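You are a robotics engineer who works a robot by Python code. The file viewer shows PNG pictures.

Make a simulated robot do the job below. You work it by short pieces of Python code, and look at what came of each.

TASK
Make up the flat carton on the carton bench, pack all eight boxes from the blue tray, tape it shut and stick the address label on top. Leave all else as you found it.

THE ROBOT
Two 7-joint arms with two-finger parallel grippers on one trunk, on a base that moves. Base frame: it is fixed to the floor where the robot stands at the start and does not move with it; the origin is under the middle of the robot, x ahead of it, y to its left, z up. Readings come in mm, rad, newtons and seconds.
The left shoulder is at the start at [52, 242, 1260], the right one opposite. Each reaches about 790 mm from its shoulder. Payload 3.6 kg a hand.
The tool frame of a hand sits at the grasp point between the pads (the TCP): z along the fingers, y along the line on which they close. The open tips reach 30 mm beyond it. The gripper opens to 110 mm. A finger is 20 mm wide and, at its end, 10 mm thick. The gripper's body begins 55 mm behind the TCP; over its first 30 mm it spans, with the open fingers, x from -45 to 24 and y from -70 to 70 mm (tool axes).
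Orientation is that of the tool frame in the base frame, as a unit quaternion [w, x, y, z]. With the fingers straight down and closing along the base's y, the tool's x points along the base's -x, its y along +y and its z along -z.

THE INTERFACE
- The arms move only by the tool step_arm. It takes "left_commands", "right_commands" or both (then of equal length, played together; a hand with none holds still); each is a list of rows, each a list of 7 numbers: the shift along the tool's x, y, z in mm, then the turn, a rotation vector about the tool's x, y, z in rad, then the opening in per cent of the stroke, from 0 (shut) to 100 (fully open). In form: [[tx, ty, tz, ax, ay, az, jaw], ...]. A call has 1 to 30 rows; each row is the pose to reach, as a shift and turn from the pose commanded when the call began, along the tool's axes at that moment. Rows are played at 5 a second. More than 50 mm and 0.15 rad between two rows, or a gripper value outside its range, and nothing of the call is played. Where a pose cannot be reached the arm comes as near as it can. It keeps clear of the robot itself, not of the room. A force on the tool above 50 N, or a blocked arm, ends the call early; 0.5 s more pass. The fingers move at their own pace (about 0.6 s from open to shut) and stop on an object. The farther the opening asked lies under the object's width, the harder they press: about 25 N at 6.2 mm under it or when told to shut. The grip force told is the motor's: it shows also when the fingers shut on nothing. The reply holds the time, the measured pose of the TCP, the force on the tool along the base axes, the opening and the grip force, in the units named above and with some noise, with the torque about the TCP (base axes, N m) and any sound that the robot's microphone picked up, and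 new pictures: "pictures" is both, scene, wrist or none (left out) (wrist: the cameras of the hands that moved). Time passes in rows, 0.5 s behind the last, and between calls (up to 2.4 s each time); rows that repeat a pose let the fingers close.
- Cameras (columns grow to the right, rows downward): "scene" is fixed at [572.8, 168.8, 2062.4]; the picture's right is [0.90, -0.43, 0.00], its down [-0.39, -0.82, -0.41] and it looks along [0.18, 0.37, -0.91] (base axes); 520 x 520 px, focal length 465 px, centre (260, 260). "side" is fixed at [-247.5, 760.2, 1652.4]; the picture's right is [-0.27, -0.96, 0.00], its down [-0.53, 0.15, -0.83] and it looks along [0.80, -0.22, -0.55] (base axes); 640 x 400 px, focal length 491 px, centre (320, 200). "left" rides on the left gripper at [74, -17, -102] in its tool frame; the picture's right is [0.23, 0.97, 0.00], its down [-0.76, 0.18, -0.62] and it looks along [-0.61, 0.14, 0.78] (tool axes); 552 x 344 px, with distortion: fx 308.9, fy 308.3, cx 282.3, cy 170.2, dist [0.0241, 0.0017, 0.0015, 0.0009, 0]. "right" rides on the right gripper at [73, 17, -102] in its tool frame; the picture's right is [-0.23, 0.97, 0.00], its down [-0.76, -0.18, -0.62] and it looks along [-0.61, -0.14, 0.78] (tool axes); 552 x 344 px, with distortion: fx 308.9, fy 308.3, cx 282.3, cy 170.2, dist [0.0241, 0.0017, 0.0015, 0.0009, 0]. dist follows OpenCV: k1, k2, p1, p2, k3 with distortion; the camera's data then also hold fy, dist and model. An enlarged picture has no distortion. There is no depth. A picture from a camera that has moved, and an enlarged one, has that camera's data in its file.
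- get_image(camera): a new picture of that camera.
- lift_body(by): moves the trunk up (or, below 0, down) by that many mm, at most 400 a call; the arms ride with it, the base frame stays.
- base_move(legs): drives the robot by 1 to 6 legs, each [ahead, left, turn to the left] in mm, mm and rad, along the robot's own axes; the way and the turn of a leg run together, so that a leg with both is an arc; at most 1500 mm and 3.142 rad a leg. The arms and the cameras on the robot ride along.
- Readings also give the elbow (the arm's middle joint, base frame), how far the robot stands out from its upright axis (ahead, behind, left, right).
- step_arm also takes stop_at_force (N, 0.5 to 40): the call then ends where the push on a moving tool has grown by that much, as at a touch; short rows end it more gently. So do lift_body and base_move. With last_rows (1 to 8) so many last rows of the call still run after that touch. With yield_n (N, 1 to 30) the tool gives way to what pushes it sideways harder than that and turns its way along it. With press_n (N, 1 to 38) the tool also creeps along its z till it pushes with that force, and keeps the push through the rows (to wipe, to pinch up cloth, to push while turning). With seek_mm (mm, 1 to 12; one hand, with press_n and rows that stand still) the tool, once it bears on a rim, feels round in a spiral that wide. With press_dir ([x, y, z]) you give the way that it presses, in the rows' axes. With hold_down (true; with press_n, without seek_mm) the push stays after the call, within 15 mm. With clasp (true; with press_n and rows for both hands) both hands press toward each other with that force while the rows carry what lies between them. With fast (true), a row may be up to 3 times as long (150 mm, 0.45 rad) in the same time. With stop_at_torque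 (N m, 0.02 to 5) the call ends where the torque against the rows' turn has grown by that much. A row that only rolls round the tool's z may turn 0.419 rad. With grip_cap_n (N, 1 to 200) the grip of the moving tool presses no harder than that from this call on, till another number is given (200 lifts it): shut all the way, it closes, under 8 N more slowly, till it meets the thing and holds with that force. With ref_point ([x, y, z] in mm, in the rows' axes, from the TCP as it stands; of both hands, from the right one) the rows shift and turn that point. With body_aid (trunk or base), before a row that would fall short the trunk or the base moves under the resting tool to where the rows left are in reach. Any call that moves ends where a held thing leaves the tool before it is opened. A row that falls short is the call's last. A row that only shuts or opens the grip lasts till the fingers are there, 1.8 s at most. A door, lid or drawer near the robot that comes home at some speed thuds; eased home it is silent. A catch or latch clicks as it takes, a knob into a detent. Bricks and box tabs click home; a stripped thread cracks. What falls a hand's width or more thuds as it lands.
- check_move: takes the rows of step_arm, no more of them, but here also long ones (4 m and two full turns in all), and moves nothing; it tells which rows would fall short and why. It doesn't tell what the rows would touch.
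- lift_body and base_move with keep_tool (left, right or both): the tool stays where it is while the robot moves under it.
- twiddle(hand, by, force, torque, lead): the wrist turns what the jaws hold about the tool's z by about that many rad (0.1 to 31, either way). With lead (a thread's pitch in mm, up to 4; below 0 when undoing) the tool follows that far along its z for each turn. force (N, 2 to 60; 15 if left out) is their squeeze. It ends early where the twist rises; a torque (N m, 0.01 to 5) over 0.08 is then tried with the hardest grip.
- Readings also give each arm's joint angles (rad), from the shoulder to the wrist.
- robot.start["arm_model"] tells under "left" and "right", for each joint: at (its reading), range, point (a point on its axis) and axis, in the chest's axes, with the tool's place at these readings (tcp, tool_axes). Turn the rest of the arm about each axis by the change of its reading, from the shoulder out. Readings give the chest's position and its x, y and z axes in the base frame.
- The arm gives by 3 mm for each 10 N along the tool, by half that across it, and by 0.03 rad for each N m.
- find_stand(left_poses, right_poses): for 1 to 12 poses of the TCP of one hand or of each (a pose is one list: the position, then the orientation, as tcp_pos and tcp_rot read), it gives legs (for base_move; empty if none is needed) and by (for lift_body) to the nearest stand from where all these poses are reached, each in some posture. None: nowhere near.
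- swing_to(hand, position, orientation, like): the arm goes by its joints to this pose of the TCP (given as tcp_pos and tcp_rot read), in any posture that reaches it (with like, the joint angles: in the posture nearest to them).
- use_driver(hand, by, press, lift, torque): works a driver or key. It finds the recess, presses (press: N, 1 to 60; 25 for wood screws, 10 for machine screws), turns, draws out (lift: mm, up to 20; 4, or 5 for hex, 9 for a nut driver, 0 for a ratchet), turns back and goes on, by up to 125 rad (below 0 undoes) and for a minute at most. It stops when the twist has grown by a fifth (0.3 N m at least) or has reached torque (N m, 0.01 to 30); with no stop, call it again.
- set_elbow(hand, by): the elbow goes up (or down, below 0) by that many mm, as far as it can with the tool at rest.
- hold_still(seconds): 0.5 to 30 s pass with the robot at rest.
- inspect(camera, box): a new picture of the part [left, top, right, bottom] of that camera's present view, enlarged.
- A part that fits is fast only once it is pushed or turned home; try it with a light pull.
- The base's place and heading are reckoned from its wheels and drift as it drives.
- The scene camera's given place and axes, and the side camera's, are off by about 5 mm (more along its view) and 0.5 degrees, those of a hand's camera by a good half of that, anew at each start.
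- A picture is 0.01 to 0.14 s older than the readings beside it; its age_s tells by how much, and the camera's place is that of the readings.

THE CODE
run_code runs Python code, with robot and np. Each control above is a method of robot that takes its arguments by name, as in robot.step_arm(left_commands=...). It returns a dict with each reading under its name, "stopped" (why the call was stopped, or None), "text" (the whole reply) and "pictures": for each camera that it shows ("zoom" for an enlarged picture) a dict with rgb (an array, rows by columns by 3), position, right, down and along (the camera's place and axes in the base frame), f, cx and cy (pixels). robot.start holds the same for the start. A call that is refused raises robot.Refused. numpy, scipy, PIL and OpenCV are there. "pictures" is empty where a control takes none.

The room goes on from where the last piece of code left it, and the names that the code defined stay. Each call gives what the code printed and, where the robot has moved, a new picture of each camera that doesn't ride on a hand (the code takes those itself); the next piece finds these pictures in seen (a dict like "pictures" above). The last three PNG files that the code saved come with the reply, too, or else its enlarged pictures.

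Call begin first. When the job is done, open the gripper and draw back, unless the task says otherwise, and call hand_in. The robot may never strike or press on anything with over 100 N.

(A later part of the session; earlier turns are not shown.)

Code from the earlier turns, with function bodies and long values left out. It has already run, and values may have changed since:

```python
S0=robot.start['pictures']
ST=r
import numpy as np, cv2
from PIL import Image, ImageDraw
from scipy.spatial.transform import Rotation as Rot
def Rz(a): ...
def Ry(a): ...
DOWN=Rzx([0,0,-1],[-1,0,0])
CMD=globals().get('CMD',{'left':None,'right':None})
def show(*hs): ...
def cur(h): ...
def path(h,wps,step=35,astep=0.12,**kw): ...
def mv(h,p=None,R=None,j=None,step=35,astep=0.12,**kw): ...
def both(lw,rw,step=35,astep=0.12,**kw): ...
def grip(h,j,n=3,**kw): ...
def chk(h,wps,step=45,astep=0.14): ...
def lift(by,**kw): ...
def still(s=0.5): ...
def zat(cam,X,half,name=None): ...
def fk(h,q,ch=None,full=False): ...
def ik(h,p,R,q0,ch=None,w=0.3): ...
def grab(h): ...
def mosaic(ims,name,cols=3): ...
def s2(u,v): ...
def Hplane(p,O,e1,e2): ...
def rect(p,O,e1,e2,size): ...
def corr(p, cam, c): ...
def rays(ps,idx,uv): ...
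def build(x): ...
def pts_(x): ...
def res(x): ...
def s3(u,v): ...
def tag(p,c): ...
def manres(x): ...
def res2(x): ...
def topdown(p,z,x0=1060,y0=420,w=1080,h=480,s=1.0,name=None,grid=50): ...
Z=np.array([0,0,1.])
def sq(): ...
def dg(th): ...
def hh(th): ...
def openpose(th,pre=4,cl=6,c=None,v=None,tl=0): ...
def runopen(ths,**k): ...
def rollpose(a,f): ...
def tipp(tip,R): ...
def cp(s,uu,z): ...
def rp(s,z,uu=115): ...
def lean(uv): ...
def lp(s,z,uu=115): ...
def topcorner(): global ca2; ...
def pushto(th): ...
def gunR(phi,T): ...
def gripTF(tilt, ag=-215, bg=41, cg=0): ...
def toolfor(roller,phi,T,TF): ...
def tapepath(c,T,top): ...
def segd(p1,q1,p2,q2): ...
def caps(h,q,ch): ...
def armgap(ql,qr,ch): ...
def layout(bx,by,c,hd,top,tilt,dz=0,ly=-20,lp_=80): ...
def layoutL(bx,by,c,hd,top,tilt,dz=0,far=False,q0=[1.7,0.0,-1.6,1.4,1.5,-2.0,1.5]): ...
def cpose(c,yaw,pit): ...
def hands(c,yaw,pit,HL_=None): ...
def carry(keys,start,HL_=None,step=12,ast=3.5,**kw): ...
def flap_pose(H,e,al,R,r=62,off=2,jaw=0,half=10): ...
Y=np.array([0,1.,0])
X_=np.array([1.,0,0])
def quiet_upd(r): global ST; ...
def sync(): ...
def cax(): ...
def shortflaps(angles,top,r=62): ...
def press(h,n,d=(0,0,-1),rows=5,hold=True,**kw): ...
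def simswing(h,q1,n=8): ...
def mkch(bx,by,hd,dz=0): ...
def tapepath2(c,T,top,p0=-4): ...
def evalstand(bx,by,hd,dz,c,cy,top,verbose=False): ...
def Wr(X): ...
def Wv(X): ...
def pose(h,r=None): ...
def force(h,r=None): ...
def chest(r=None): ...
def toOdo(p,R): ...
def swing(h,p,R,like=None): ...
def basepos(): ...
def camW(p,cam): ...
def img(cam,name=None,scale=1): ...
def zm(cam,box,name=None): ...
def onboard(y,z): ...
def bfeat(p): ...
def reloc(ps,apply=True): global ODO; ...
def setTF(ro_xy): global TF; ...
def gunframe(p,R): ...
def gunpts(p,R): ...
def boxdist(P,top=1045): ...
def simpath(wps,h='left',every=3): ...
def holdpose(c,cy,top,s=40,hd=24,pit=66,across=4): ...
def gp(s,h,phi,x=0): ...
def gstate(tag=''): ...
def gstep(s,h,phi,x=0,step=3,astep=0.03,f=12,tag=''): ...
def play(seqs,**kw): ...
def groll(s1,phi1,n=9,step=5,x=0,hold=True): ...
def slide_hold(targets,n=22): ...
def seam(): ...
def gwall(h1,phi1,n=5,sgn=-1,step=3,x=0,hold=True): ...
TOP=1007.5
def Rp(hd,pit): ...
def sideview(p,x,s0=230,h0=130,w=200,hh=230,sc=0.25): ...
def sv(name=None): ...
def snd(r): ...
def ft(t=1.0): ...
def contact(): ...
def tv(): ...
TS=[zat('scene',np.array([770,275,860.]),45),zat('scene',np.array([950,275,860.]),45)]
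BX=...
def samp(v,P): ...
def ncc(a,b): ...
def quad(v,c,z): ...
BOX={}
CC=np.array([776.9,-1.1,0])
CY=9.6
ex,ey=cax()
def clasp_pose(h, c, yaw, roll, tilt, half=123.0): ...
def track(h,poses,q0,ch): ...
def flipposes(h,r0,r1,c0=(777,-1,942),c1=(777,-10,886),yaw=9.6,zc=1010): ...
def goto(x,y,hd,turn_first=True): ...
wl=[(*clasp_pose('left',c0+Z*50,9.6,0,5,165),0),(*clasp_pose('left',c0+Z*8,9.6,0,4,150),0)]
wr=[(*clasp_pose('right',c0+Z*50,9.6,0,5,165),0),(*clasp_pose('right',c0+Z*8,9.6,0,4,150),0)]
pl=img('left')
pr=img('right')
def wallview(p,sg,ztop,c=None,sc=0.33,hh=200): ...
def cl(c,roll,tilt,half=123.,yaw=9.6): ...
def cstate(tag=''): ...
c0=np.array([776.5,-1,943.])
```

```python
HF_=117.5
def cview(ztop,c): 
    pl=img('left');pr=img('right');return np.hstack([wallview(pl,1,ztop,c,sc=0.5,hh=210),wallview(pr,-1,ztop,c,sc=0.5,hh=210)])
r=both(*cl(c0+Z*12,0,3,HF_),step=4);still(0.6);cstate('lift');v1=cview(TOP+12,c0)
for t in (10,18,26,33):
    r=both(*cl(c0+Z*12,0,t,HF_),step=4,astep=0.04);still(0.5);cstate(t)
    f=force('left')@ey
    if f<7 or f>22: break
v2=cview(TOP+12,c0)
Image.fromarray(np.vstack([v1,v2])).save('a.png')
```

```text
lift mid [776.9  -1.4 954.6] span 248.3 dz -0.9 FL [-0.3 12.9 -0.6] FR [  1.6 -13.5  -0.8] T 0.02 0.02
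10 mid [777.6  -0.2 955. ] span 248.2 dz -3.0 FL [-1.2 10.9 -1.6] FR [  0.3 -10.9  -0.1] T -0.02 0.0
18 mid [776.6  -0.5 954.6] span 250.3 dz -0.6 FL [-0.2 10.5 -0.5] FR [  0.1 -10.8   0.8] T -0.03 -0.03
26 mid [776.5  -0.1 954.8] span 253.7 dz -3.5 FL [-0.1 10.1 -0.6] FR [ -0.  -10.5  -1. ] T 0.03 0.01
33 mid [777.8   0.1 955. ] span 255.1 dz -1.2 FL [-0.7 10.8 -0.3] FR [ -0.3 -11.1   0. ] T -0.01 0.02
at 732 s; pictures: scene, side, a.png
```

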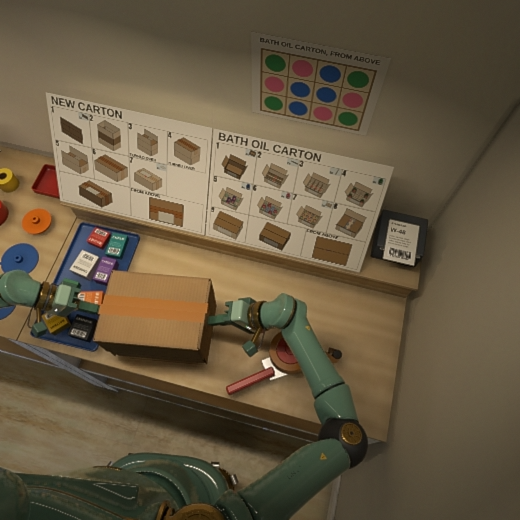

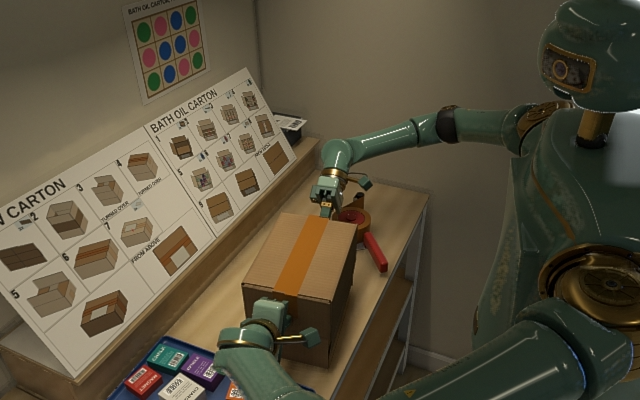

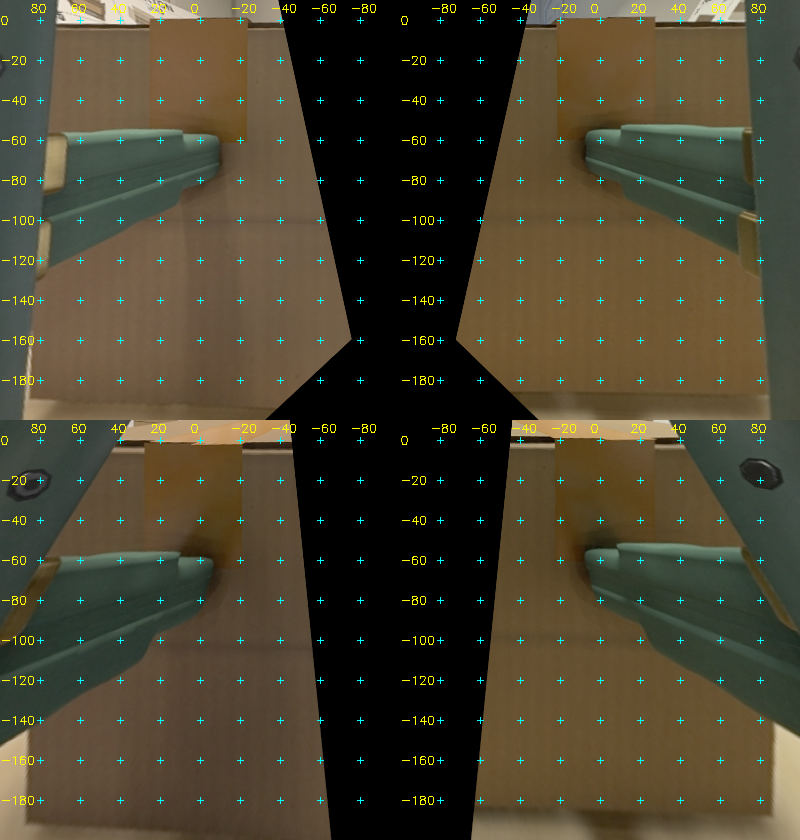

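```python
def clseq(keys,n_each):
    L=[];Rr_=[]
    for (k0,k1),n in zip(zip(keys[:-1],keys[1:]),n_each):
        for f in np.arange(1,n+1)/n:
            k=[np.array(a,float)*(1-f)+np.array(b,float)*f for a,b in zip(k0,k1)]
            l,r_=cl(k[0],float(k[1]),float(k[2]),float(k[3]));L+=l;Rr_+=r_
    return {'left':L,'right':Rr_}
cm=np.array([776.5,-1,1015.])
r=play(clseq([(c0+Z*12,0,33,HF_),(c0+Z*40,0,0,117),(cm,0,0,117)],[14,5]));still(0.5);cstate('up')
f=force('left')@ey
if 8<f<22:
    r=play(clseq([(cm,0,0,117),(cm,-45,0,117)],[10]));still(0.5);cstate(-45)
    f=force('left')@ey
    if 8<f<22:
        r=play(clseq([(cm,-45,0,117),(cm,-90,0,117)],[10]));still(0.5);cstate(-90)
show()
```

```text
!! right off by 7.5 mm 0.013 rad
up mid [ 776.8   -1.4 1014.2] span 247.8 dz -2.8 FL [-0.5 16.2 -0.7] FR [  1.2 -16.8  -0.5] T 0.01 -0.01
  !! left off by 8.6 mm 0.016 rad
  !! right off by 7.1 mm 0.009 rad
-45 mid [ 777.7   -0.6 1013.2] span 248.6 dz -4.9 FL [-1.3 16.1 -0.9] FR [  0.5 -15.2   0.3] T -0.02 -0.0
-90 mid [ 777.7   -0.9 1015.1] span 246.3 dz -1.1 FL [-0.3 16.7 -1. ] FR [ -0.  -16.7  -0.2] T 0.02 0.02
L p [ 751.6  150.1 1015. ] z [0.171, -0.985, -0.014] x [-0.003, 0.014, -1.0] F [-3.1 16.4 -1. ] T [0.04 0.02 0.03] gap 0.0 g 18.2 elb [ 456.  430. 1087.] q [ 0.95  0.74 -1.16  1.41 -0.69  1.14  1.04]
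R p [ 803.6 -151.8 1015.5] z [-0.165, 0.986, 0.005] x [0.001, 0.005, -1.0] F [  2.7 -16.5  -0.2] T [0.12 0.04 0.  ] gap 0.1 g 19.4 elb [ 565. -443. 1063.] q [ 0.74  0.77 -0.75  1.28 -1.02  1.54  1.  ]
at 742 s; pictures: scene, side
```

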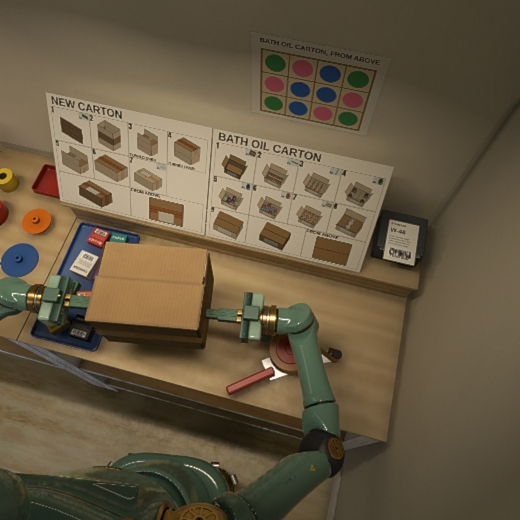

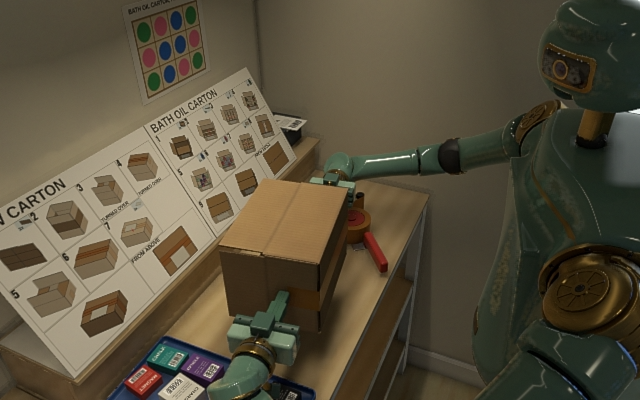

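```python
r=play(clseq([(cm,-90,0,117),(cm,-180,0,117)],[20]));still(0.5);cstate(-180)
Image.fromarray(cview(1015-66+187,cm)).save('a.png')
```

```text
-180 mid [ 776.6   -0.9 1015.5] span 246.2 dz -0.8 FL [ 0.9 16.8 -0.6] FR [ -0.4 -16.7  -1.5] T -0.01 0.03
at 747 s; pictures: scene, side, a.png
```

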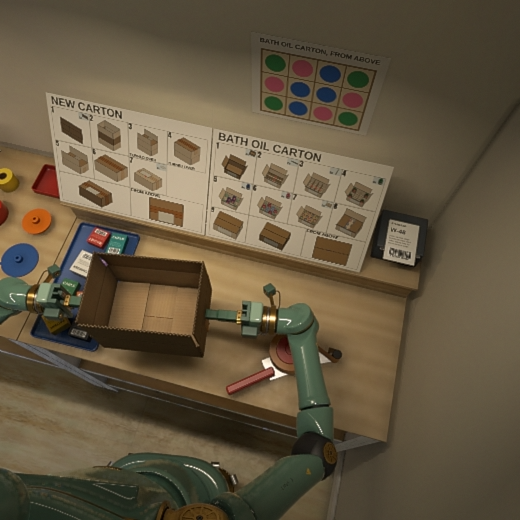

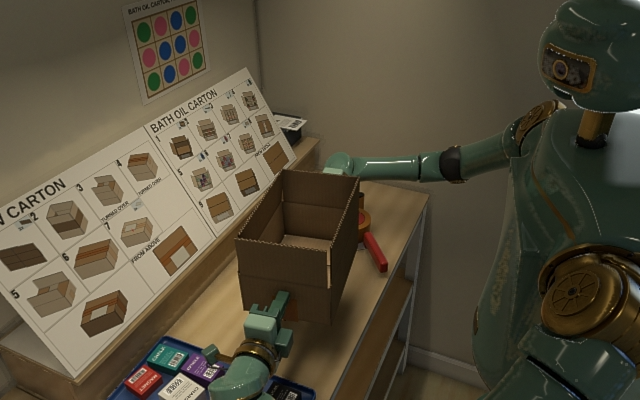

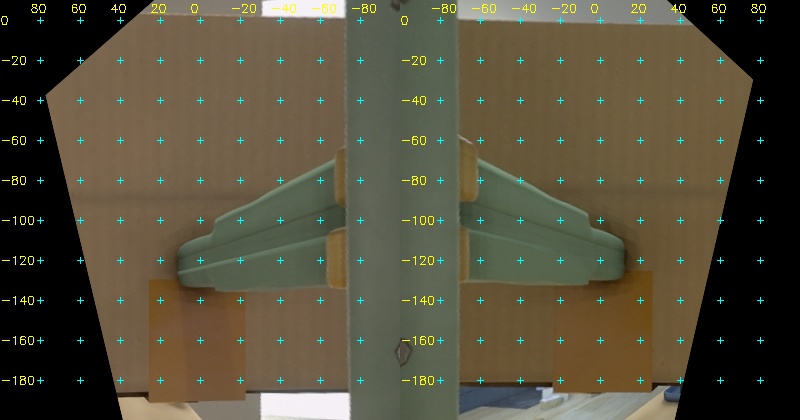

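```python
p,R=pose('right');hz=zat('scene',p-R[:,2]*80,45)
im,m,H=rect(hz,p+R[:,2]*50+R[:,0]*120,-R[:,2]*0.33,-R[:,0]*0.33,(900,640));im=im.copy()
for a in range(-240,41,20):
    for b in range(-80,121,20): cv2.drawMarker(im,(int((50-a)/0.33),int((120-b)/0.33)),(0,255,255),cv2.MARKER_CROSS,7,1)
    cv2.putText(im,str(a),(int((50-a)/0.33)-10,12),0,0.4,(255,255,0),1)
for b in range(-80,121,20): cv2.putText(im,str(b),(0,int((120-b)/0.33)+4),0,0.4,(255,255,0),1)
Image.fromarray(im).save('a.png')
print((hz['position']-p)@R)
c1=np.array([776.5,-12,886.])
r=play(clseq([(cm,-180,0,117),(c1+Z*75,-180,0,117),(c1+Z*45,-180,20,116.5),(c1+Z*14,-180,37,116.3)],[5,9,9]));still(0.5);cstate('low')
Image.fromarray(cview(820+14+187,c1)).save('b.png')
```

```text
[ -320.05 -1046.09  -120.84]
  !! left off by 7.2 mm 0.015 rad
low mid [777.6 -10.4 899.4] span 256.3 dz -2.6 FL [ 1.8 13.9  0.1] FR [ -0.4 -14.   -0.3] T -0.0 -0.02
at 753 s; pictures: scene, side, a.png, b.png
```

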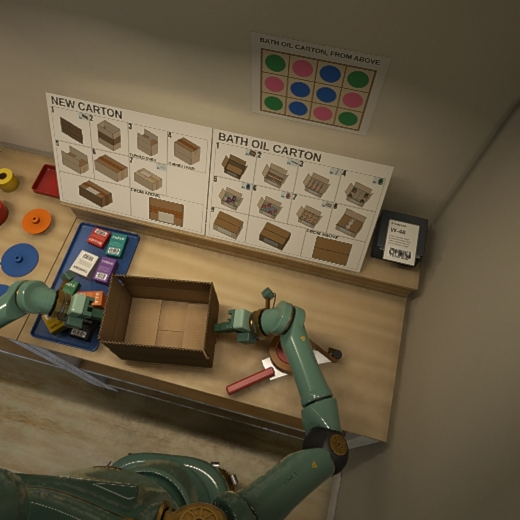

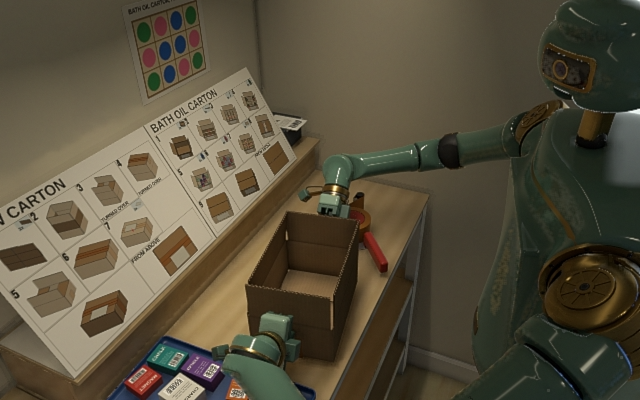

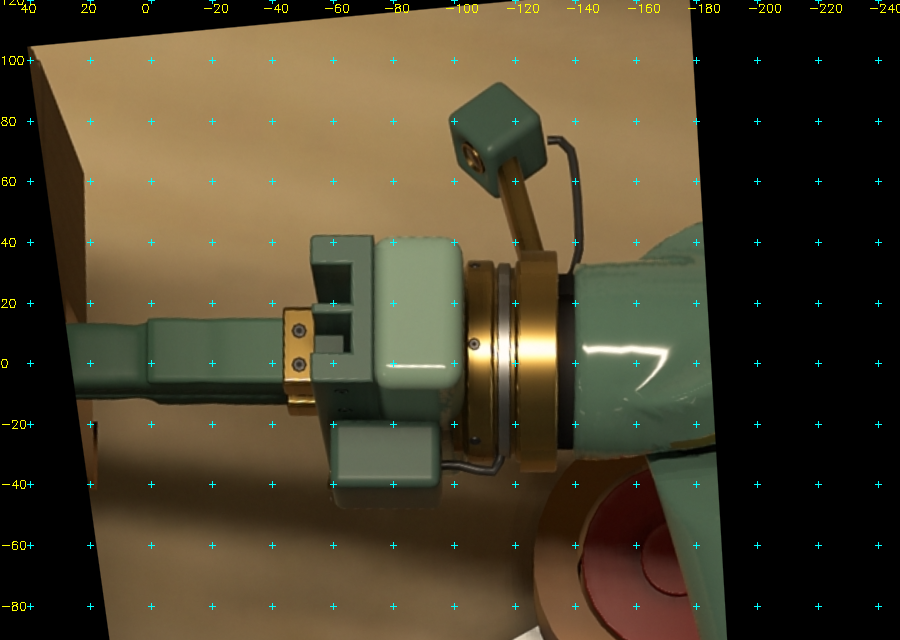

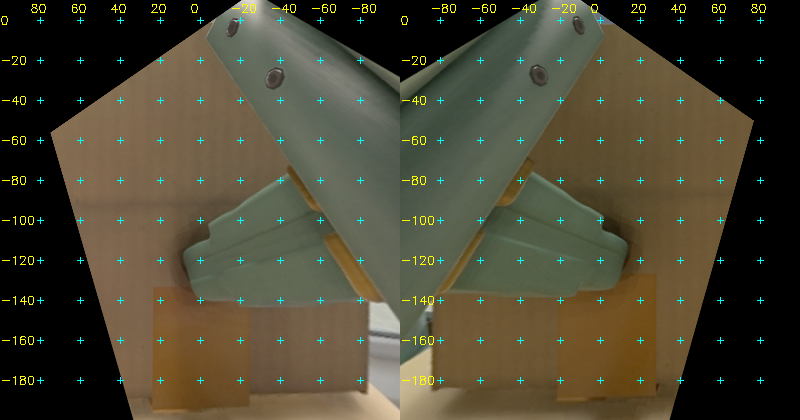

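```python
r=both(*cl(c1,-180,37,116.3),step=1.5,stop_at_force=3);still(0.5);cstate('down')
pl_,Rl_=pose('left');pr_,Rr_=pose('right');cz_=((pl_+Rl_[:,2]*30)+(pr_+Rr_[:,2]*30))[2]/2;print(cz_)
c2=np.r_[c1[:2],cz_+0.5]
r=both(*cl(c2,-180,37,128),step=3);cstate('open')
wl_,wr_=cl(c2+Z*25,-180,37,150);a,b=cl(c2+Z*170,-180,37,170)
r=both(wl_+a,wr_+b,step=15,stop_at_force=6);show()
cz=zat('scene',np.r_[c1[:2],950],75,'a.png')
```

```text
STOPPED stopped in row 10 (left hand): the force on the tool changed by as much as was asked; the 
down mid [777.4 -11.9 888.7] span 257.2 dz -1.6 FL [-1.   4.4  0.5] FR [-0.2 -4.1 -0.6] T -0.01 0.01
888.6519641436154
open mid [777.  -11.4 889.4] span 268.0 dz 0.4 FL [-0.3  0.1  0.3] FR [ 0.1 -0.1 -0.1] T 0.01 -0.03
L p [ 743.6  185.6 1076.6] z [0.134, -0.789, -0.6] x [0.986, 0.167, 0.001] F [ 1.2  0.3 -0.1] T [ 0.01 -0.02  0.01] gap 0.0 g 18.8 elb [ 462.  466. 1167.] q [ 1.28  0.89 -1.18  1.68 -1.42  1.27  0.23]
R p [ 808.3 -207.4 1078.1] z [-0.135, 0.787, -0.601] x [0.986, 0.169, -0.001] F [-1. -1.  0.] T [-0.03 -0.01 -0.02] gap 0.1 g 19.5 elb [ 577. -488. 1145.] q [ 1.04  0.99 -0.8   1.55 -1.57  1.67 -0.1 ]
at 765 s; pictures: scene, side, a.png
```

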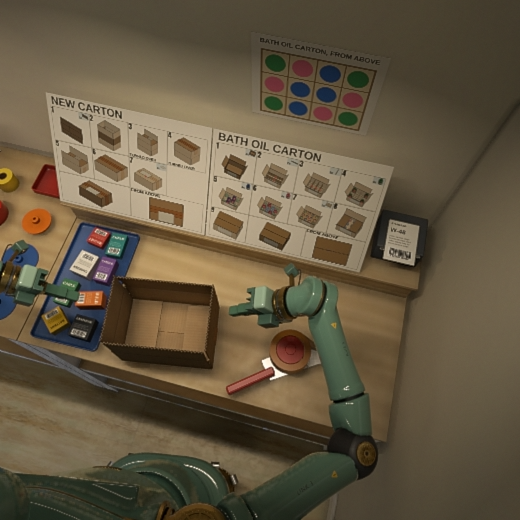

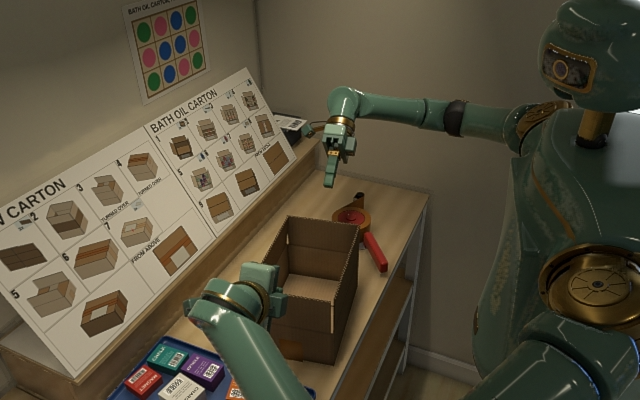

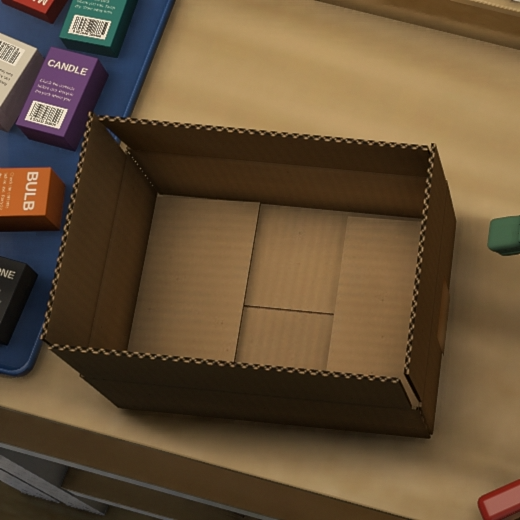

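```python
def cmap(p,z,c=None,yaw=None,sc=0.33,hs=150,hx=110,gam=0.7):
    c=CC if c is None else c;yaw=CY if yaw is None else yaw;e=Rz(yaw)@Y;f=Rz(yaw)@X_
    im,m,H=rect(p,np.r_[c[:2],z]+e*hs+f*hx,-e*sc,-f*sc,(int(2*hs/sc),int(2*hx/sc)));im=np.clip((im/255.)**gam*255,0,255).astype(np.uint8).copy()
    for s in range(-(hs//20)*20,hs,20):
        for x in range(-(hx//20)*20,hx,20): cv2.drawMarker(im,(int(round((hs-s)/sc)),int(round((hx-x)/sc))),(0,255,255),cv2.MARKER_CROSS,5,1)
        cv2.putText(im,str(s),(int((hs-s)/sc)-10,12),0,0.38,(255,255,0),1)
    for x in range(-(hx//20)*20,hx,20): cv2.putText(im,str(x),(0,int((hx-x)/sc)+4),0,0.38,(255,255,0),1)
    return im
CC=np.array([777,-11.5,0.])
Image.fromarray(np.vstack([cmap(cz,1007),cmap(cz,826)])).save('a.png')
```

```text
at 765 s; pictures: a.png
```

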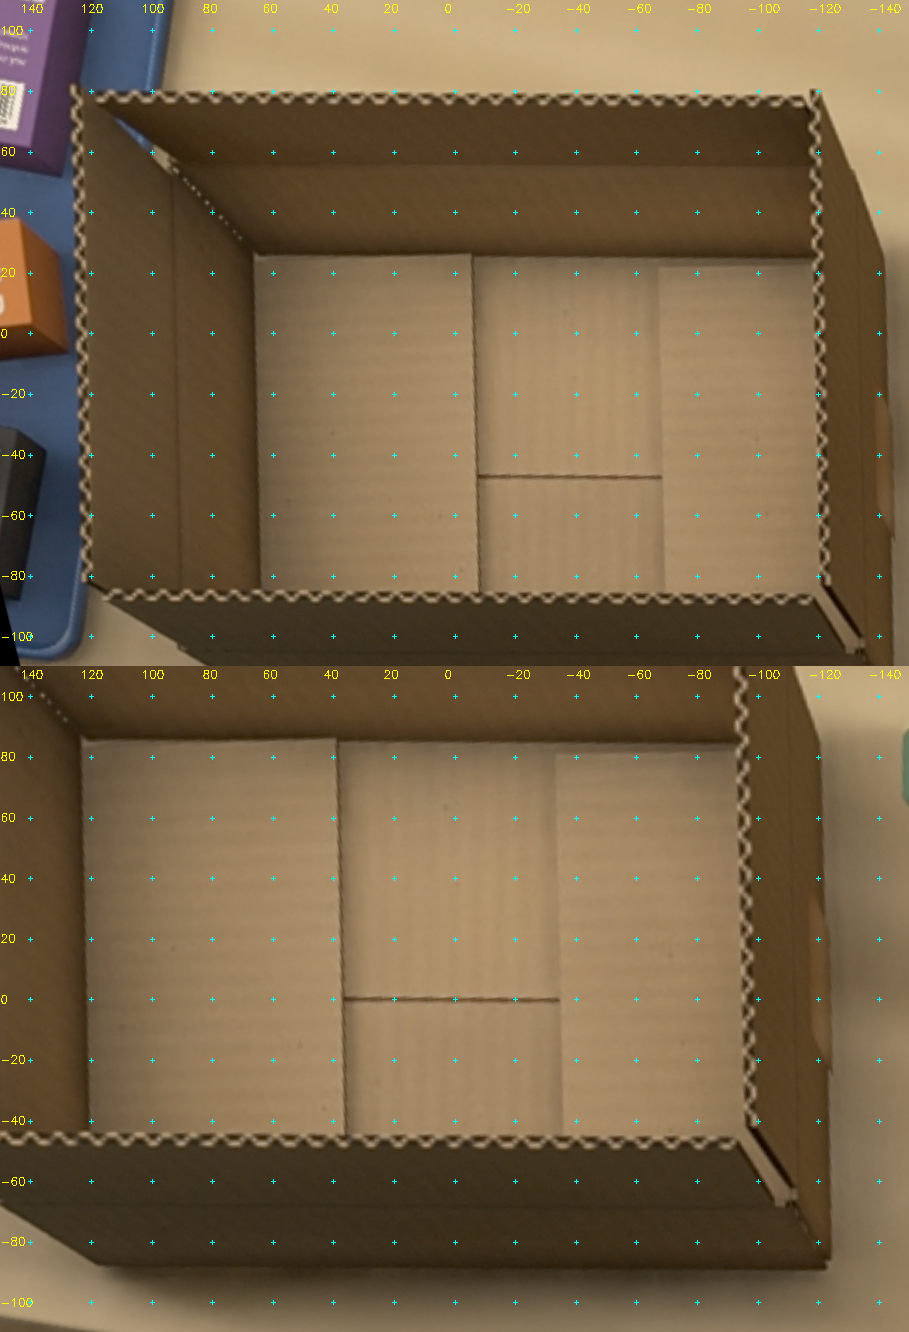

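```python
print(S0['stands out'] if 'stands out' in S0 else [k for k in S0]);print(ST['stands out'],ST['trunk travel left (down, up)'] if 'trunk travel left (down, up)' in ST else '')
zm('scene',[0,330,280,520],'a.png');zm('side',[300,100,640,400],'b.png')
for h in ('left','right'):
    p,R,pts=fk(h,np.array(ST[h+'_joint angles']),None,True);print(h,np.round(pts))
```

```text
['scene', 'right', 'left', 'side']
[596.0, 310.0, 541.0, 565.0] [-355.0, 408.0]
left [[ 307.  143. 1240.]
 [ 295.  210. 1240.]
 [ 337.  290. 1217.]
 [ 461.  466. 1167.]
 [ 554.  440. 1170.]
 [ 718.  335. 1191.]
 [ 725.  292. 1158.]]
right [[ 365. -200. 1240.]
 [ 376. -267. 1240.]
 [ 430. -337. 1209.]
 [ 580. -486. 1144.]
 [ 672. -460. 1153.]
 [ 835. -358. 1192.]
 [ 827. -314. 1159.]]
at 765 s; pictures: a.png, b.png
```

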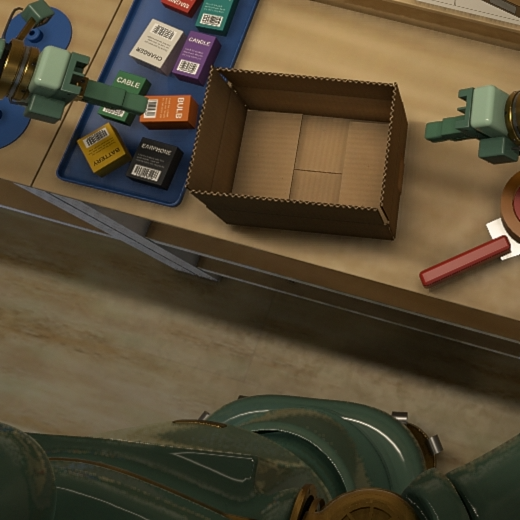

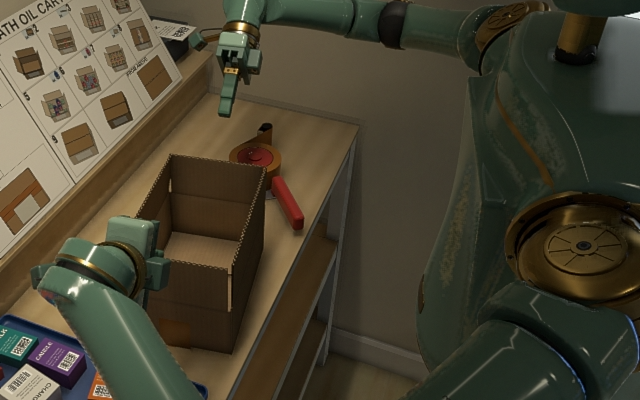

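```python
zz=zm('scene',[0,330,280,520])
for nm,(u,v) in dict(wheel=(400,414),front=(300,397),foot=(215,279)).items():
    print(nm,[quad(zz,[(u,v)],z)[0].round() for z in (0,100,250)])
print(robot.start['text'][:1500])
LEAN=10
def Rg_(hd,lean=LEAN): return Rz(hd)@Ry(-lean)@DOWN
HD=dict(CABLE=-2.1,BULB=-73.8,BATTERY=-40.2,EARPHONE=-0.8,MAGNET=-7.6,CHALK=5.5,CHARGER=-7.2,CANDLE=0.6)
for bx,by,hd,dz in [(300,20,0,-20),(310,20,0,-100),(300,40,-10,-100)]:
    ch=mkch(bx,by,hd,dz);print('stand',bx,by,hd,dz)
    for q0 in ([1.6,1.0,-1.7,1.5,2.0,-1.5,1.4],[1.6,1.0,-1.7,1.5,-1.1,1.5,-1.7]):
        out=[]
        for n in ('MAGNET','CHALK','BULB','BATTERY'):
            q,e=ik('left',tipp(BOX[n]['c']-Z*16,Rg_(HD[n])),Rg_(HD[n]),np.array(q0),ch);out.append((n,round(e),q.round(1)))
        for nm,x,s,h_ in (('F',42,-45,9.6),('N+',-42,45,189.6),('N-',-42,45,-170.4)):
            q=np.array(q0)
            for hh in np.linspace(0,h_,8): q,e=ik('left',tipp(CC+ex*x+ey*s+Z*1050,Rg_(hh)),Rg_(hh),q,ch)
            out.append((nm+'hi',round(e),q.round(1)))
            q,e=ik('left',tipp(CC+ex*x+ey*s+Z*836,Rg_(h_)),Rg_(h_),q,ch);out.append((nm,round(e),q.round(1)))
        for o in out: print('   ',*o)
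        print()
```

```text
wheel [array([ 491., -153.,    0.]), array([ 491., -161.,  100.]), array([ 492., -174.,  250.])]
front [array([467.,  70.,   0.]), array([469.,  51., 100.]), array([472.,  22., 250.])]
foot [array([656., 347.,   0.]), array([649., 314., 100.]), array([638., 265., 250.])]
time_s: 0.0
left_tcp_pos: [467.5, 339.7, 1175.8]
left_tcp_rot: [0.001, -0.04, 0.999, 0.0]
left_ft_force: [0.4, 0.5, -0.8]
left_torque: [-0.02, -0.02, 0.05]
left_finger_gap: 109.9
left_gripper_force: 0.1
left_joint angles: [1.761, 1.03, -1.372, 1.705, 2.532, -2.34, 1.642]
left_elbow: [234.7, 493.6, 1286.4]
right_tcp_pos: [476.8, 5.0, 1162.1]
right_tcp_rot: [-0.001, -0.04, 0.999, 0.0]
right_ft_force: [0.4, -0.1, 1.1]
right_torque: [-0.01, 0.01, 0.05]
right_finger_gap: 109.9
right_gripper_force: 0.1
right_joint angles: [1.981, 0.138, -1.723, 1.384, -1.826, 1.854, -2.594]
right_elbow: [349.2, -255.7, 1356.0]
trunk travel left (down, up): [-375.0, 388.0]
robot x, y, heading: [1.3, 1.0, -0.002]
stands out: [535.0, 328.0, 564.0, 321.0]
chest position: [32.3, 0.6, 1260.6]
chest axes: [[0.996, 0.0, -0.0892], [0.0, 1.0, -0.0002], [0.0892, 0.0002, 0.996]]
stand 300 20 0 -20
    MAGNET 23 [ 1.3  0.1 -1.1  0.2  1.5 -1.3  0.3]
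    CHALK 14 [ 1.3  0.  -1.5  0.2  1.7 -1.3  0.6]
    BULB 0 [ 1.3  0.7 -1.6  1.5  1.8 -1.3 -0.1]
    BATTERY 0 [ 1.3  1.1 -1.8  1.9  1.5 -1.2  0.6]
    Fhi 0 [ 1.8 -0.1 -1.8  1.1  2.2 -1.7  1.9]
    F 0 [ 1.4 -0.2 -2.   0.9  1.8 -1.3  1.7]
    N+hi 295 [ 2.   0.4 -2.5  2.2  2.8  0.4  3. ]
    N+ 229 [ 1.6  0.3 -2.5  1.8  2.8  0.2  3. ]
    N-hi 0 [ 1.5  0.2 -1.3  1.5  2.4 -2.3 -0.8]
    N- 0 [ 1.1  0.2 -1.3  1.3  1.8 -1.9 -1.2]

    MAGNET 53 [ 1.5  0.3 -2.2  0.8 -1.6  0.9 -3. ]
    CHALK 20 [ 1.5  0.1 -2.1  0.5 -1.6  1.1 -3. ]
    BULB 72 [ 1.9  0.5 -2.5  1.8 -2.1  0.6 -3. ]
    BATTERY 0 [ 1.8  0.9 -2.4  1.9 -2.1  0.8 -3. ]
    Fhi 0 [ 2.  -0.1 -2.   1.1 -1.7  1.5 -2.2]
    F 0 [ 1.5 -0.2 -2.1  0.9 -1.9  1.2 -2.1]
    N+hi 0 [ 1.9  0.2 -1.8  1.5 -1.7  1.8  0.9]
    N+ 0 [ 1.5  0.1 -1.9  1.3 -1.9  1.4  1. ]
    N-hi 61 [ 2.4 -0.2 -2.5  1.4 -2.8 -1.4 -1.9]
    N- 130 [ 1.4 -0.4 -2.5  0.1 -2.8 -2.1 -1.9]

stand 310 20 0 -100
    MAGNET 0 [ 1.5  0.2 -1.6  0.4  2.  -1.4  0.4]
    CHALK 0 [ 1.5  0.2 -1.7  0.6  1.9 -1.4  0.9]
    BULB 0 [ 1.3  0.8 -1.3  1.7  1.9 -1.7  0.1]
    BATTERY 0 [ 1.5  1.2 -1.7  2.1  1.7 -1.4  0.7]
    Fhi 0 [ 2.  -0.1 -1.7  1.1  2.4 -1.8  1.9]
    F 0 [ 1.6 -0.1 -1.9  1.1  1.9 -1.4  1.9]
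    N+hi 324 [ 2.2  0.4 -2.5  2.4  2.8  0.6  3. ]
    N+ 249 [ 1.8  0.4 -2.5  2.   2.8  0.3  3. ]
    N-hi 0 [ 1.6  0.2 -1.2  1.5  2.7 -2.5 -0.5]
    N- 0 [ 1.1  0.1 -1.1  1.5  2.  -2.4 -0.9]

    MAGNET 43 [ 1.7  0.4 -2.2  1.  -1.6  1.  -3. ]
    CHALK 2 [ 1.6  0.2 -2.1  0.7 -1.6  1.3 -3. ]
    BULB 83 [ 2.1  0.6 -2.5  2.  -2.   0.7 -3. ]
    BATTERY 6 [ 2.1  0.9 -2.5  2.1 -2.   0.9 -3. ]
    Fhi 0 [ 2.1 -0.1 -1.9  1.1 -1.6  1.7 -2.3]
    F 0 [ 1.7 -0.2 -2.1  1.1 -1.8  1.3 -2.1]
    N+hi 0 [ 2.1  0.2 -1.8  1.5 -1.5  1.8  0.8]
    N+ 0 [ 1.7  0.2 -2.   1.5 -1.7  1.4  1. ]
    N-hi 16 [ 2.6 -0.2 -2.5  1.5 -2.8 -1.4 -1.9]
    N- 124 [ 1.5 -0.4 -2.5  0.1 -2.8 -2.1 -1.8]

stand 300 40 -10 -100
    MAGNET 0 [ 1.5  0.6 -1.6  0.9  1.9 -1.4  0.7]
    CHALK 0 [ 1.5  0.5 -1.7  1.   1.9 -1.4  1.1]
    BULB 0 [ 1.5  1.  -1.6  1.9  1.9 -1.5  0.1]
    BATTERY 0 [ 1.5  1.4 -1.8  2.2  1.6 -1.3  0.7]
    Fhi 0 [ 2.   0.1 -1.8  1.2  2.4 -1.8  2. ]
    F 0 [ 1.7  0.1 -1.9  1.2  1.9 -1.4  2. ]
    N+hi 327 [ 2.1  0.5 -2.5  2.5  2.8  0.8  3. ]
    N+ 247 [ 1.7  0.5 -2.5  2.1  2.8  0.5  3. ]
    N-hi 0 [ 1.6  0.3 -1.2  1.6  2.7 -2.5 -0.5]
    N- 0 [ 1.   0.3 -1.1  1.6  2.  -2.3 -0.8]

    MAGNET 22 [ 1.8  0.6 -2.2  1.1 -1.6  1.1 -3. ]
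    CHALK 0 [ 1.7  0.5 -2.1  1.  -1.7  1.2 -2.8]
    BULB 75 [ 2.1  0.8 -2.5  2.1 -2.1  0.8 -3. ]
    BATTERY 3 [ 2.2  1.2 -2.5  2.2 -2.1  1.1 -3. ]
    Fhi 0 [ 2.2  0.  -2.   1.2 -1.6  1.6 -2.2]
    F 0 [ 1.8  0.  -2.1  1.2 -1.9  1.3 -1.9]
    N+hi 0 [ 2.1  0.4 -1.8  1.6 -1.6  1.8  1. ]
    N+ 0 [ 1.7  0.4 -1.9  1.6 -1.8  1.4  1.1]
    N-hi 48 [ 2.6 -0.  -2.5  1.5 -2.8 -1.5 -1.8]
    N- 133 [ 1.5 -0.3 -2.5  0.1 -2.8 -2.2 -1.7]
at 765 s; pictures: 830_zoom.png
```

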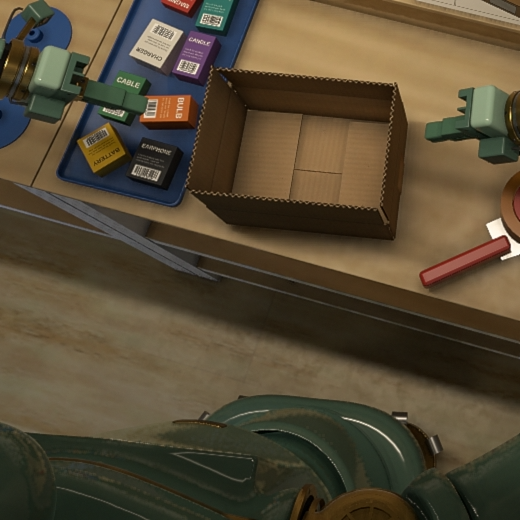

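```python
ch=chest()
pT=np.array([660,340,1130.]);RT=Rg_(15)
q,e=ik('left',pT,RT,np.array([1.8,1.0,-1.6,1.7,2.1,-1.9,1.3]),ch);print(q.round(2),e);simswing('left',q,10)
ch2=mkch(350,30,-10,-50)
for n in BOX:
    q_,e=ik('left',tipp(BOX[n]['c']-Z*16,Rg_(HD[n])),Rg_(HD[n]),np.array([1.6,1.0,-1.7,1.5,2.0,-1.5,1.0]),ch2)
    q2,e2=ik('left',tipp(np.r_[BOX[n]['c'][:2],1050],Rg_(HD[n])),Rg_(HD[n]),q_,ch2);print(n,round(e),q_.round(1),round(e2),q2.round(1))
```

```text
[ 1.93  1.14 -1.62  2.05  2.24 -1.94  1.63] 0.0003001430482648575
  tip [ 748.  162. 1059.] cam [ 803.  278. 1139.] elb [ 461.  466. 1167.] wr [ 718.  335. 1191.]
  tip [ 775.  135. 1141.] cam [ 806.  279. 1176.] elb [ 458.  471. 1183.] wr [ 711.  334. 1211.]
  tip [ 808.  139. 1217.] cam [ 807.  290. 1201.] elb [ 454.  476. 1198.] wr [ 704.  333. 1228.]
  tip [ 844.  172. 1268.] cam [ 801.  305. 1210.] elb [ 449.  481. 1212.] wr [ 695.  332. 1245.]
  tip [ 874.  220. 1281.] cam [ 786.  317. 1206.] elb [ 443.  486. 1226.] wr [ 686.  331. 1260.]
  tip [ 885.  268. 1257.] cam [ 759.  324. 1195.] elb [ 436.  490. 1238.] wr [ 675.  331. 1274.]
  tip [ 868.  305. 1208.] cam [ 719.  323. 1186.] elb [ 428.  494. 1250.] wr [ 664.  331. 1287.]
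  tip [ 819.  327. 1154.] cam [ 671.  319. 1185.] elb [ 419.  497. 1261.] wr [ 653.  331. 1298.]
  tip [ 747.  336. 1115.] cam [ 620.  315. 1196.] elb [ 409.  500. 1270.] wr [ 641.  331. 1308.]
  tip [ 665.  341. 1100.] cam [ 573.  317. 1218.] elb [ 398.  503. 1278.] wr [ 628.  331. 1317.]
CABLE 0 [ 1.4  1.2 -1.8  2.   1.4 -1.3  1.4] 0 [ 1.9  1.3 -1.6  2.2  2.2 -1.9  1.6]
BULB 0 [ 1.4  1.1 -1.7  2.   1.7 -1.3  0.2] 0 [ 1.9  1.2 -1.6  2.1  2.3 -1.8  0.4]
BATTERY 0 [ 1.4  1.4 -1.9  2.3  1.4 -1.2  0.8] 0 [ 1.8  1.5 -1.5  2.4  2.3 -1.9  1. ]
EARPHONE 0 [ 1.3  1.1 -1.8  2.3  1.3 -1.5  2. ] 0 [ 1.9  1.2 -1.6  2.5  2.3 -1.9  2.1]
MAGNET 0 [ 1.4  0.8 -1.7  1.2  1.8 -1.2  0.8] 0 [ 1.8  0.9 -1.6  1.3  2.1 -1.8  1. ]
CHALK 0 [ 1.5  0.7 -1.8  1.2  1.7 -1.3  1.3] 0 [ 1.8  0.8 -1.7  1.4  2.1 -1.8  1.5]
CHARGER 0 [ 1.4  1.  -1.8  1.7  1.6 -1.3  1.2] 0 [ 1.9  1.1 -1.7  1.8  2.1 -1.8  1.3]
CANDLE 0 [ 1.5  0.9 -1.8  1.7  1.6 -1.4  1.5] 0 [ 1.9  0.9 -1.7  1.8  2.1 -1.8  1.6]
at 765 s; pictures: none, as the robot has not moved
```

```python
swing('left',pT,RT,like=q);grip('left',100)
p,R=cur('right');mv('right',p+Z*60,R)
goto(350,30,-10,turn_first=False)
lift(-30);show();print(chest()[0].round(),ST['stands out'])
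mv('left',np.array([790,150,1130.]),Rg_(0,45));still(0.5)
img('left','a.png',2);
```

```text
(array([354.6,  31.5]), np.float64(-10.6)) None
L p [ 839.2  258.4 1100. ] z [0.173, -0.017, -0.985] x [-0.981, 0.086, -0.174] F [-0.1  0.6  0.3] T [ 0.03 -0.02 -0.03] gap 110.0 g 0.0 elb [ 657.  497. 1240.] q [ 1.88  1.16 -1.53  2.08  2.25 -1.99  1.66]
R p [ 792.7 -309.  1108.6] z [0.141, 0.786, -0.602] x [0.984, -0.176, 0.001] F [-0.3 -0.1  0.1] T [ 0.01  0.02 -0.02] gap 0.1 g 19.7 elb [ 489. -503. 1146.] q [ 1.2   1.03 -0.83  1.6  -1.52  1.72 -0.02]
[ 397.   24. 1212.] [595.0, 328.0, 583.0, 572.0]
  >> left hand out of reach, approached as far as the arm can: row 6 (row 6: joint 4 at its end (1 is at the shoulder); short by 17.0 mm and 0.087 rad)
  !! left off by 16.0 mm 0.086 rad
at 778 s; pictures: scene, side, a.png
```

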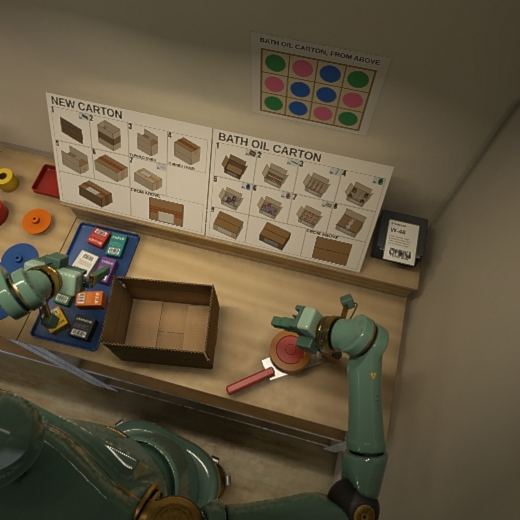

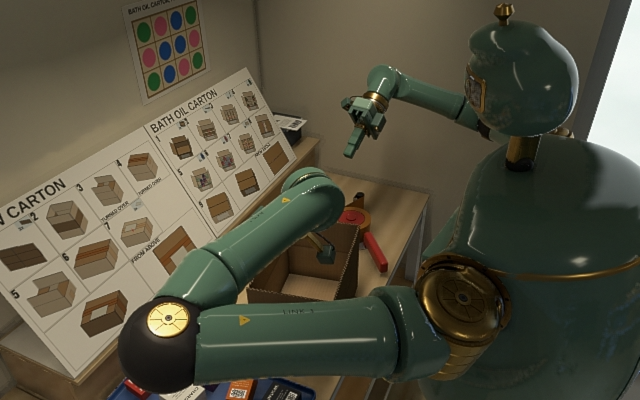

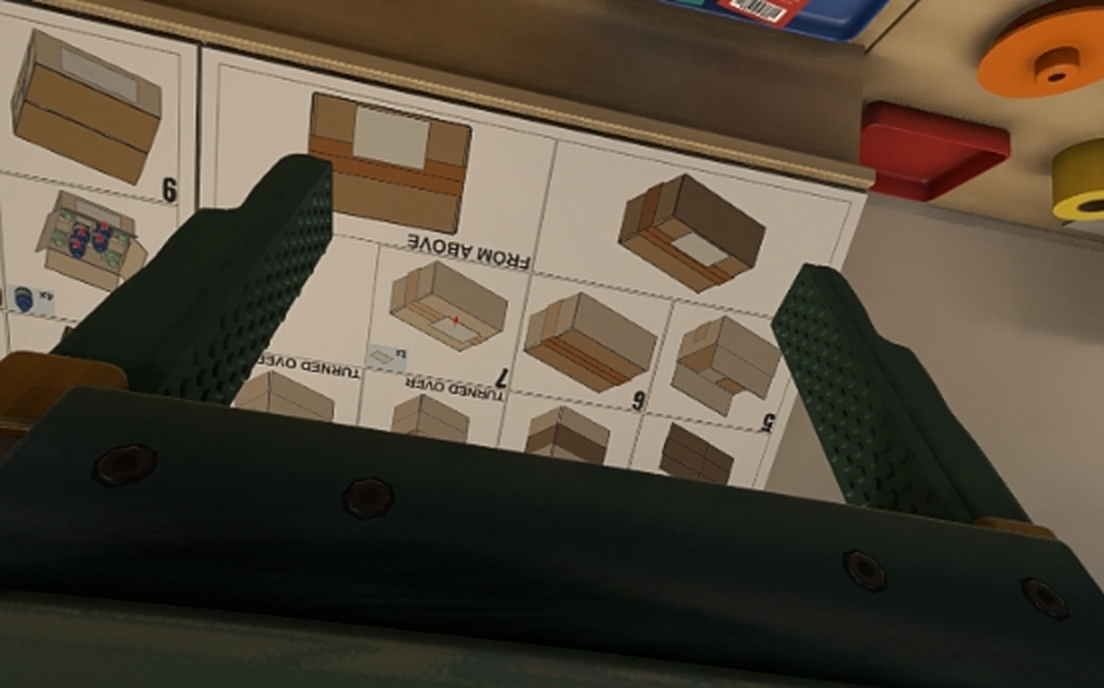

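```python
reloc([zm('left',[140,30,440,220])])
def mvp(h,p,R,j=None,tol=1.2,n=2,**kw):
    r=mv(h,np.array(p,float),R,j,**kw)
    for i in range(n):
        if r['stopped']: return r
        pm,Rm=pose(h)
        if np.linalg.norm(pm-p)<tol and np.linalg.norm(Rot.from_matrix(R.T@Rm).as_rotvec())<0.012: break
        CMD[h]=None;r=mv(h,np.array(p,float),R,j,**kw)
    return r
def boxrect(p,b,c=None,sc=0.25,half=55):
    c=b['c'] if c is None else c;f=Rz(b['yaw'])@X_;e=Rz(b['yaw'])@Y
    im,m,H=rect(p,c+e*half+f*half,-e*sc,-f*sc,(int(2*half/sc),int(2*half/sc)));return im.copy()
def refine(n,show_=True):
    b=BOX[n];sc=0.25;half=55
    if 'tpl' not in b: b['tpl']=boxrect(TS[BX[n][0]],b)
    still(0.5);z=zat('left',b['c'],75);im=boxrect(z,b)
    hw=int((b['W']/2-2)/sc);hl=int((b['L']/2-2)/sc);c=int(half/sc)
    g=lambda a:cv2.GaussianBlur(cv2.cvtColor(a,cv2.COLOR_RGB2GRAY).astype(np.float32),(0,0),2)
    best=None
    for ang in np.arange(-4,4.1,0.5):
        M=cv2.getRotationMatrix2D((c,c),ang,1);t=cv2.warpAffine(g(b['tpl']),M,(2*c,2*c))[c-hl:c+hl,c-hw:c+hw]
        res_=cv2.matchTemplate(g(im),t,cv2.TM_CCOEFF_NORMED);_,mx,_,loc=cv2.minMaxLoc(res_)
        if best is None or mx>best[0]: best=(mx,ang,loc)
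    mx,ang,loc=best;de=-(loc[0]+hw-c)*sc;df=-(loc[1]+hl-c)*sc
    cn=b['c']+Rz(b['yaw'])@[df,de,0]
    print(n,'match %.2f shift along %.1f across %.1f turn %.1f'%(mx,df,de,ang))
    o=im.copy();pts=np.array([[c-(de+sy*b['W']/2)/sc,c-(df+sx*b['L']/2)/sc] for sx,sy in((1,1),(1,-1),(-1,-1),(-1,1))],np.int32)
    cv2.polylines(o,[pts],True,(0,255,255),1)
    return cn,b['yaw']+ang,mx,o
def hover(n,lean,hd=None,up=70,jaw=100):
    b=BOX[n];hd=HD[n] if hd is None else hd;R=Rg_(hd,lean)
    p=tipp(b['c']+Z*up-Rz(hd)@X_*15,R);pc,Rc=cur('left')
    w=[]
    if pc[1]<170: w+=[(np.r_[pc[:2],max(pc[2],1085)],Rc,jaw),(np.array([800,240,1085.]),R,jaw)]
    w+=[(np.r_[p[:2],max(p[2]+30,min(pc[2],1040))],R,jaw),(p,R,jaw)]
    t=chk('left',w)
    if 'every row' not in t: print(t)
    return path('left',w,step=35,astep=0.12)
CMD['left']=None
hover('BULB',10);cn,yw,mx,o=refine('BULB');Image.fromarray(o).save('a.png');img('left','b.png',1.5);show('left')
```

```text
reloc n 634 shift at bench [3.9  0.59 0.24] res 0.46
BULB match 0.93 shift along 0.0 across 5.5 turn 0.0
L p [793.4 245.  965.6] z [0.048, -0.169, -0.985] x [-0.276, 0.945, -0.175] F [-0.7  0.1  0.2] T [0.02 0.03 0.  ] gap 110.0 g 0.1 elb [ 632.  518. 1177.] q [ 1.4   1.26 -1.44  2.19  1.91 -1.58  0.28]
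at 783 s; pictures: scene, side, a.png, b.png
```

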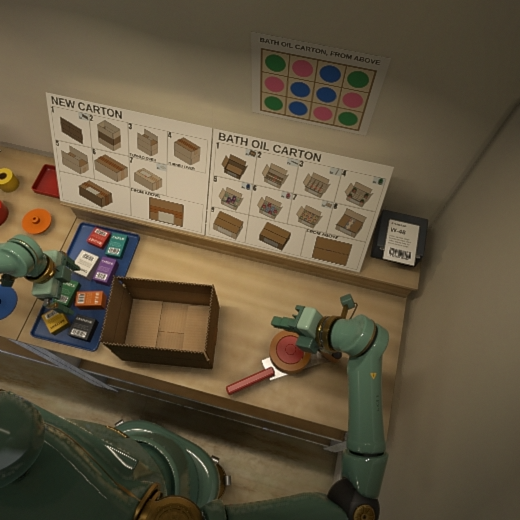

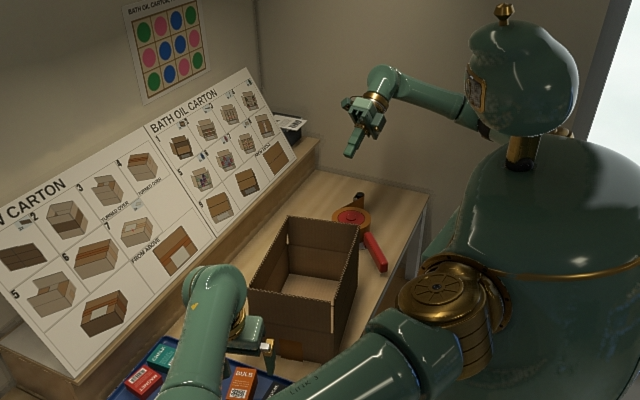

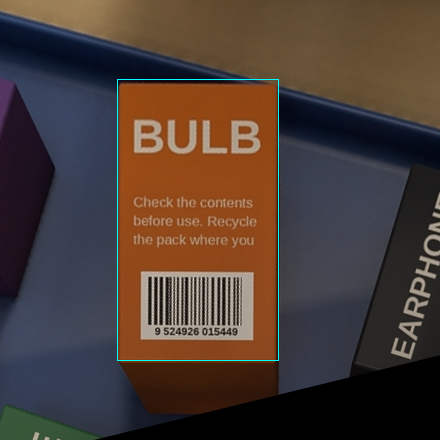

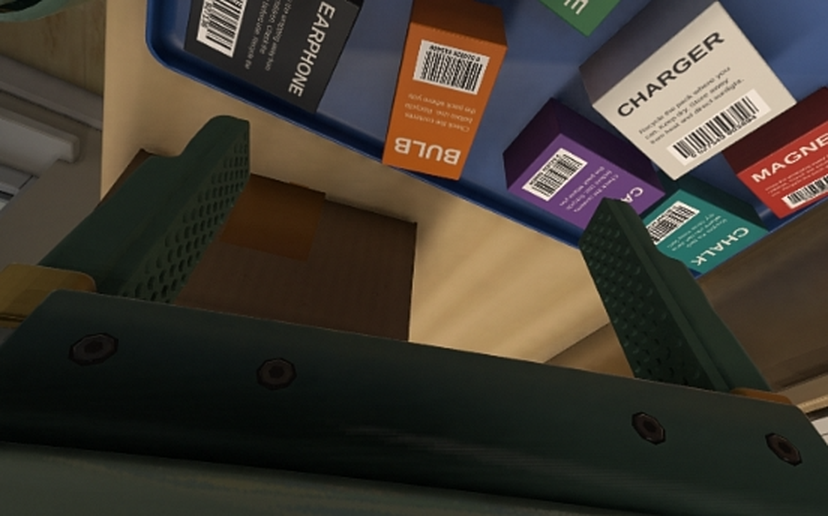

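```python
def pick(n,cn,hd,lean,width,depth=20,marg=8,off=0.,side=0.):
    R=Rg_(hd,lean);f=Rz(hd)@X_;e=Rz(hd)@Y;j=(width+2*marg)/1.1
    tip=cn+f*off+e*side
    r=mvp('left',tipp(tip+Z*12,R),R,j,step=20);grip('left',j,n=2)
    r=mv('left',tipp(tip-Z*depth,R),R,j,step=4,stop_at_force=4)
    if r['stopped']: show('left');return False
    p,_=pose('left');print('tip err',((p+R[:,2]*30-(tip-Z*depth))@Rz(hd)).round(1),'gap',ST['left_finger_gap'])
    r=grip('left',0,n=7,grip_cap_n=14)
    p,Rm=pose('left');BOX[n]['grip']=dict(depth=cn[2]-(p+Rm[:,2]*30)[2],off=off,lean=lean,W=ST['left_finger_gap'])
    print('closed gap',ST['left_finger_gap'],'g',ST['left_gripper_force'],'F',force('left').round(1))
    p,R=cur('left');r=mv('left',p+Z*50,R,0,step=10,stop_at_force=8);still(0.8)
    print('lifted gap',ST['left_finger_gap'],'F',force('left').round(2),BOX[n]['grip'])
    return True
pick('BULB',cn,yw,10,40.2,depth=22)
img('left','b.png',1.5);
```

```text
tip err [ 0.2 -0.1 -0.2] gap 56.0
closed gap 39.0 g 12.2 F [0.1 0.3 0.9]
lifted gap 39.0 F [ 0.21 -1.01  0.6 ] {'depth': np.float64(22.34268338396305), 'off': 0.0, 'lean': 10, 'W': 39.0}
at 792 s; pictures: scene, side, b.png
```

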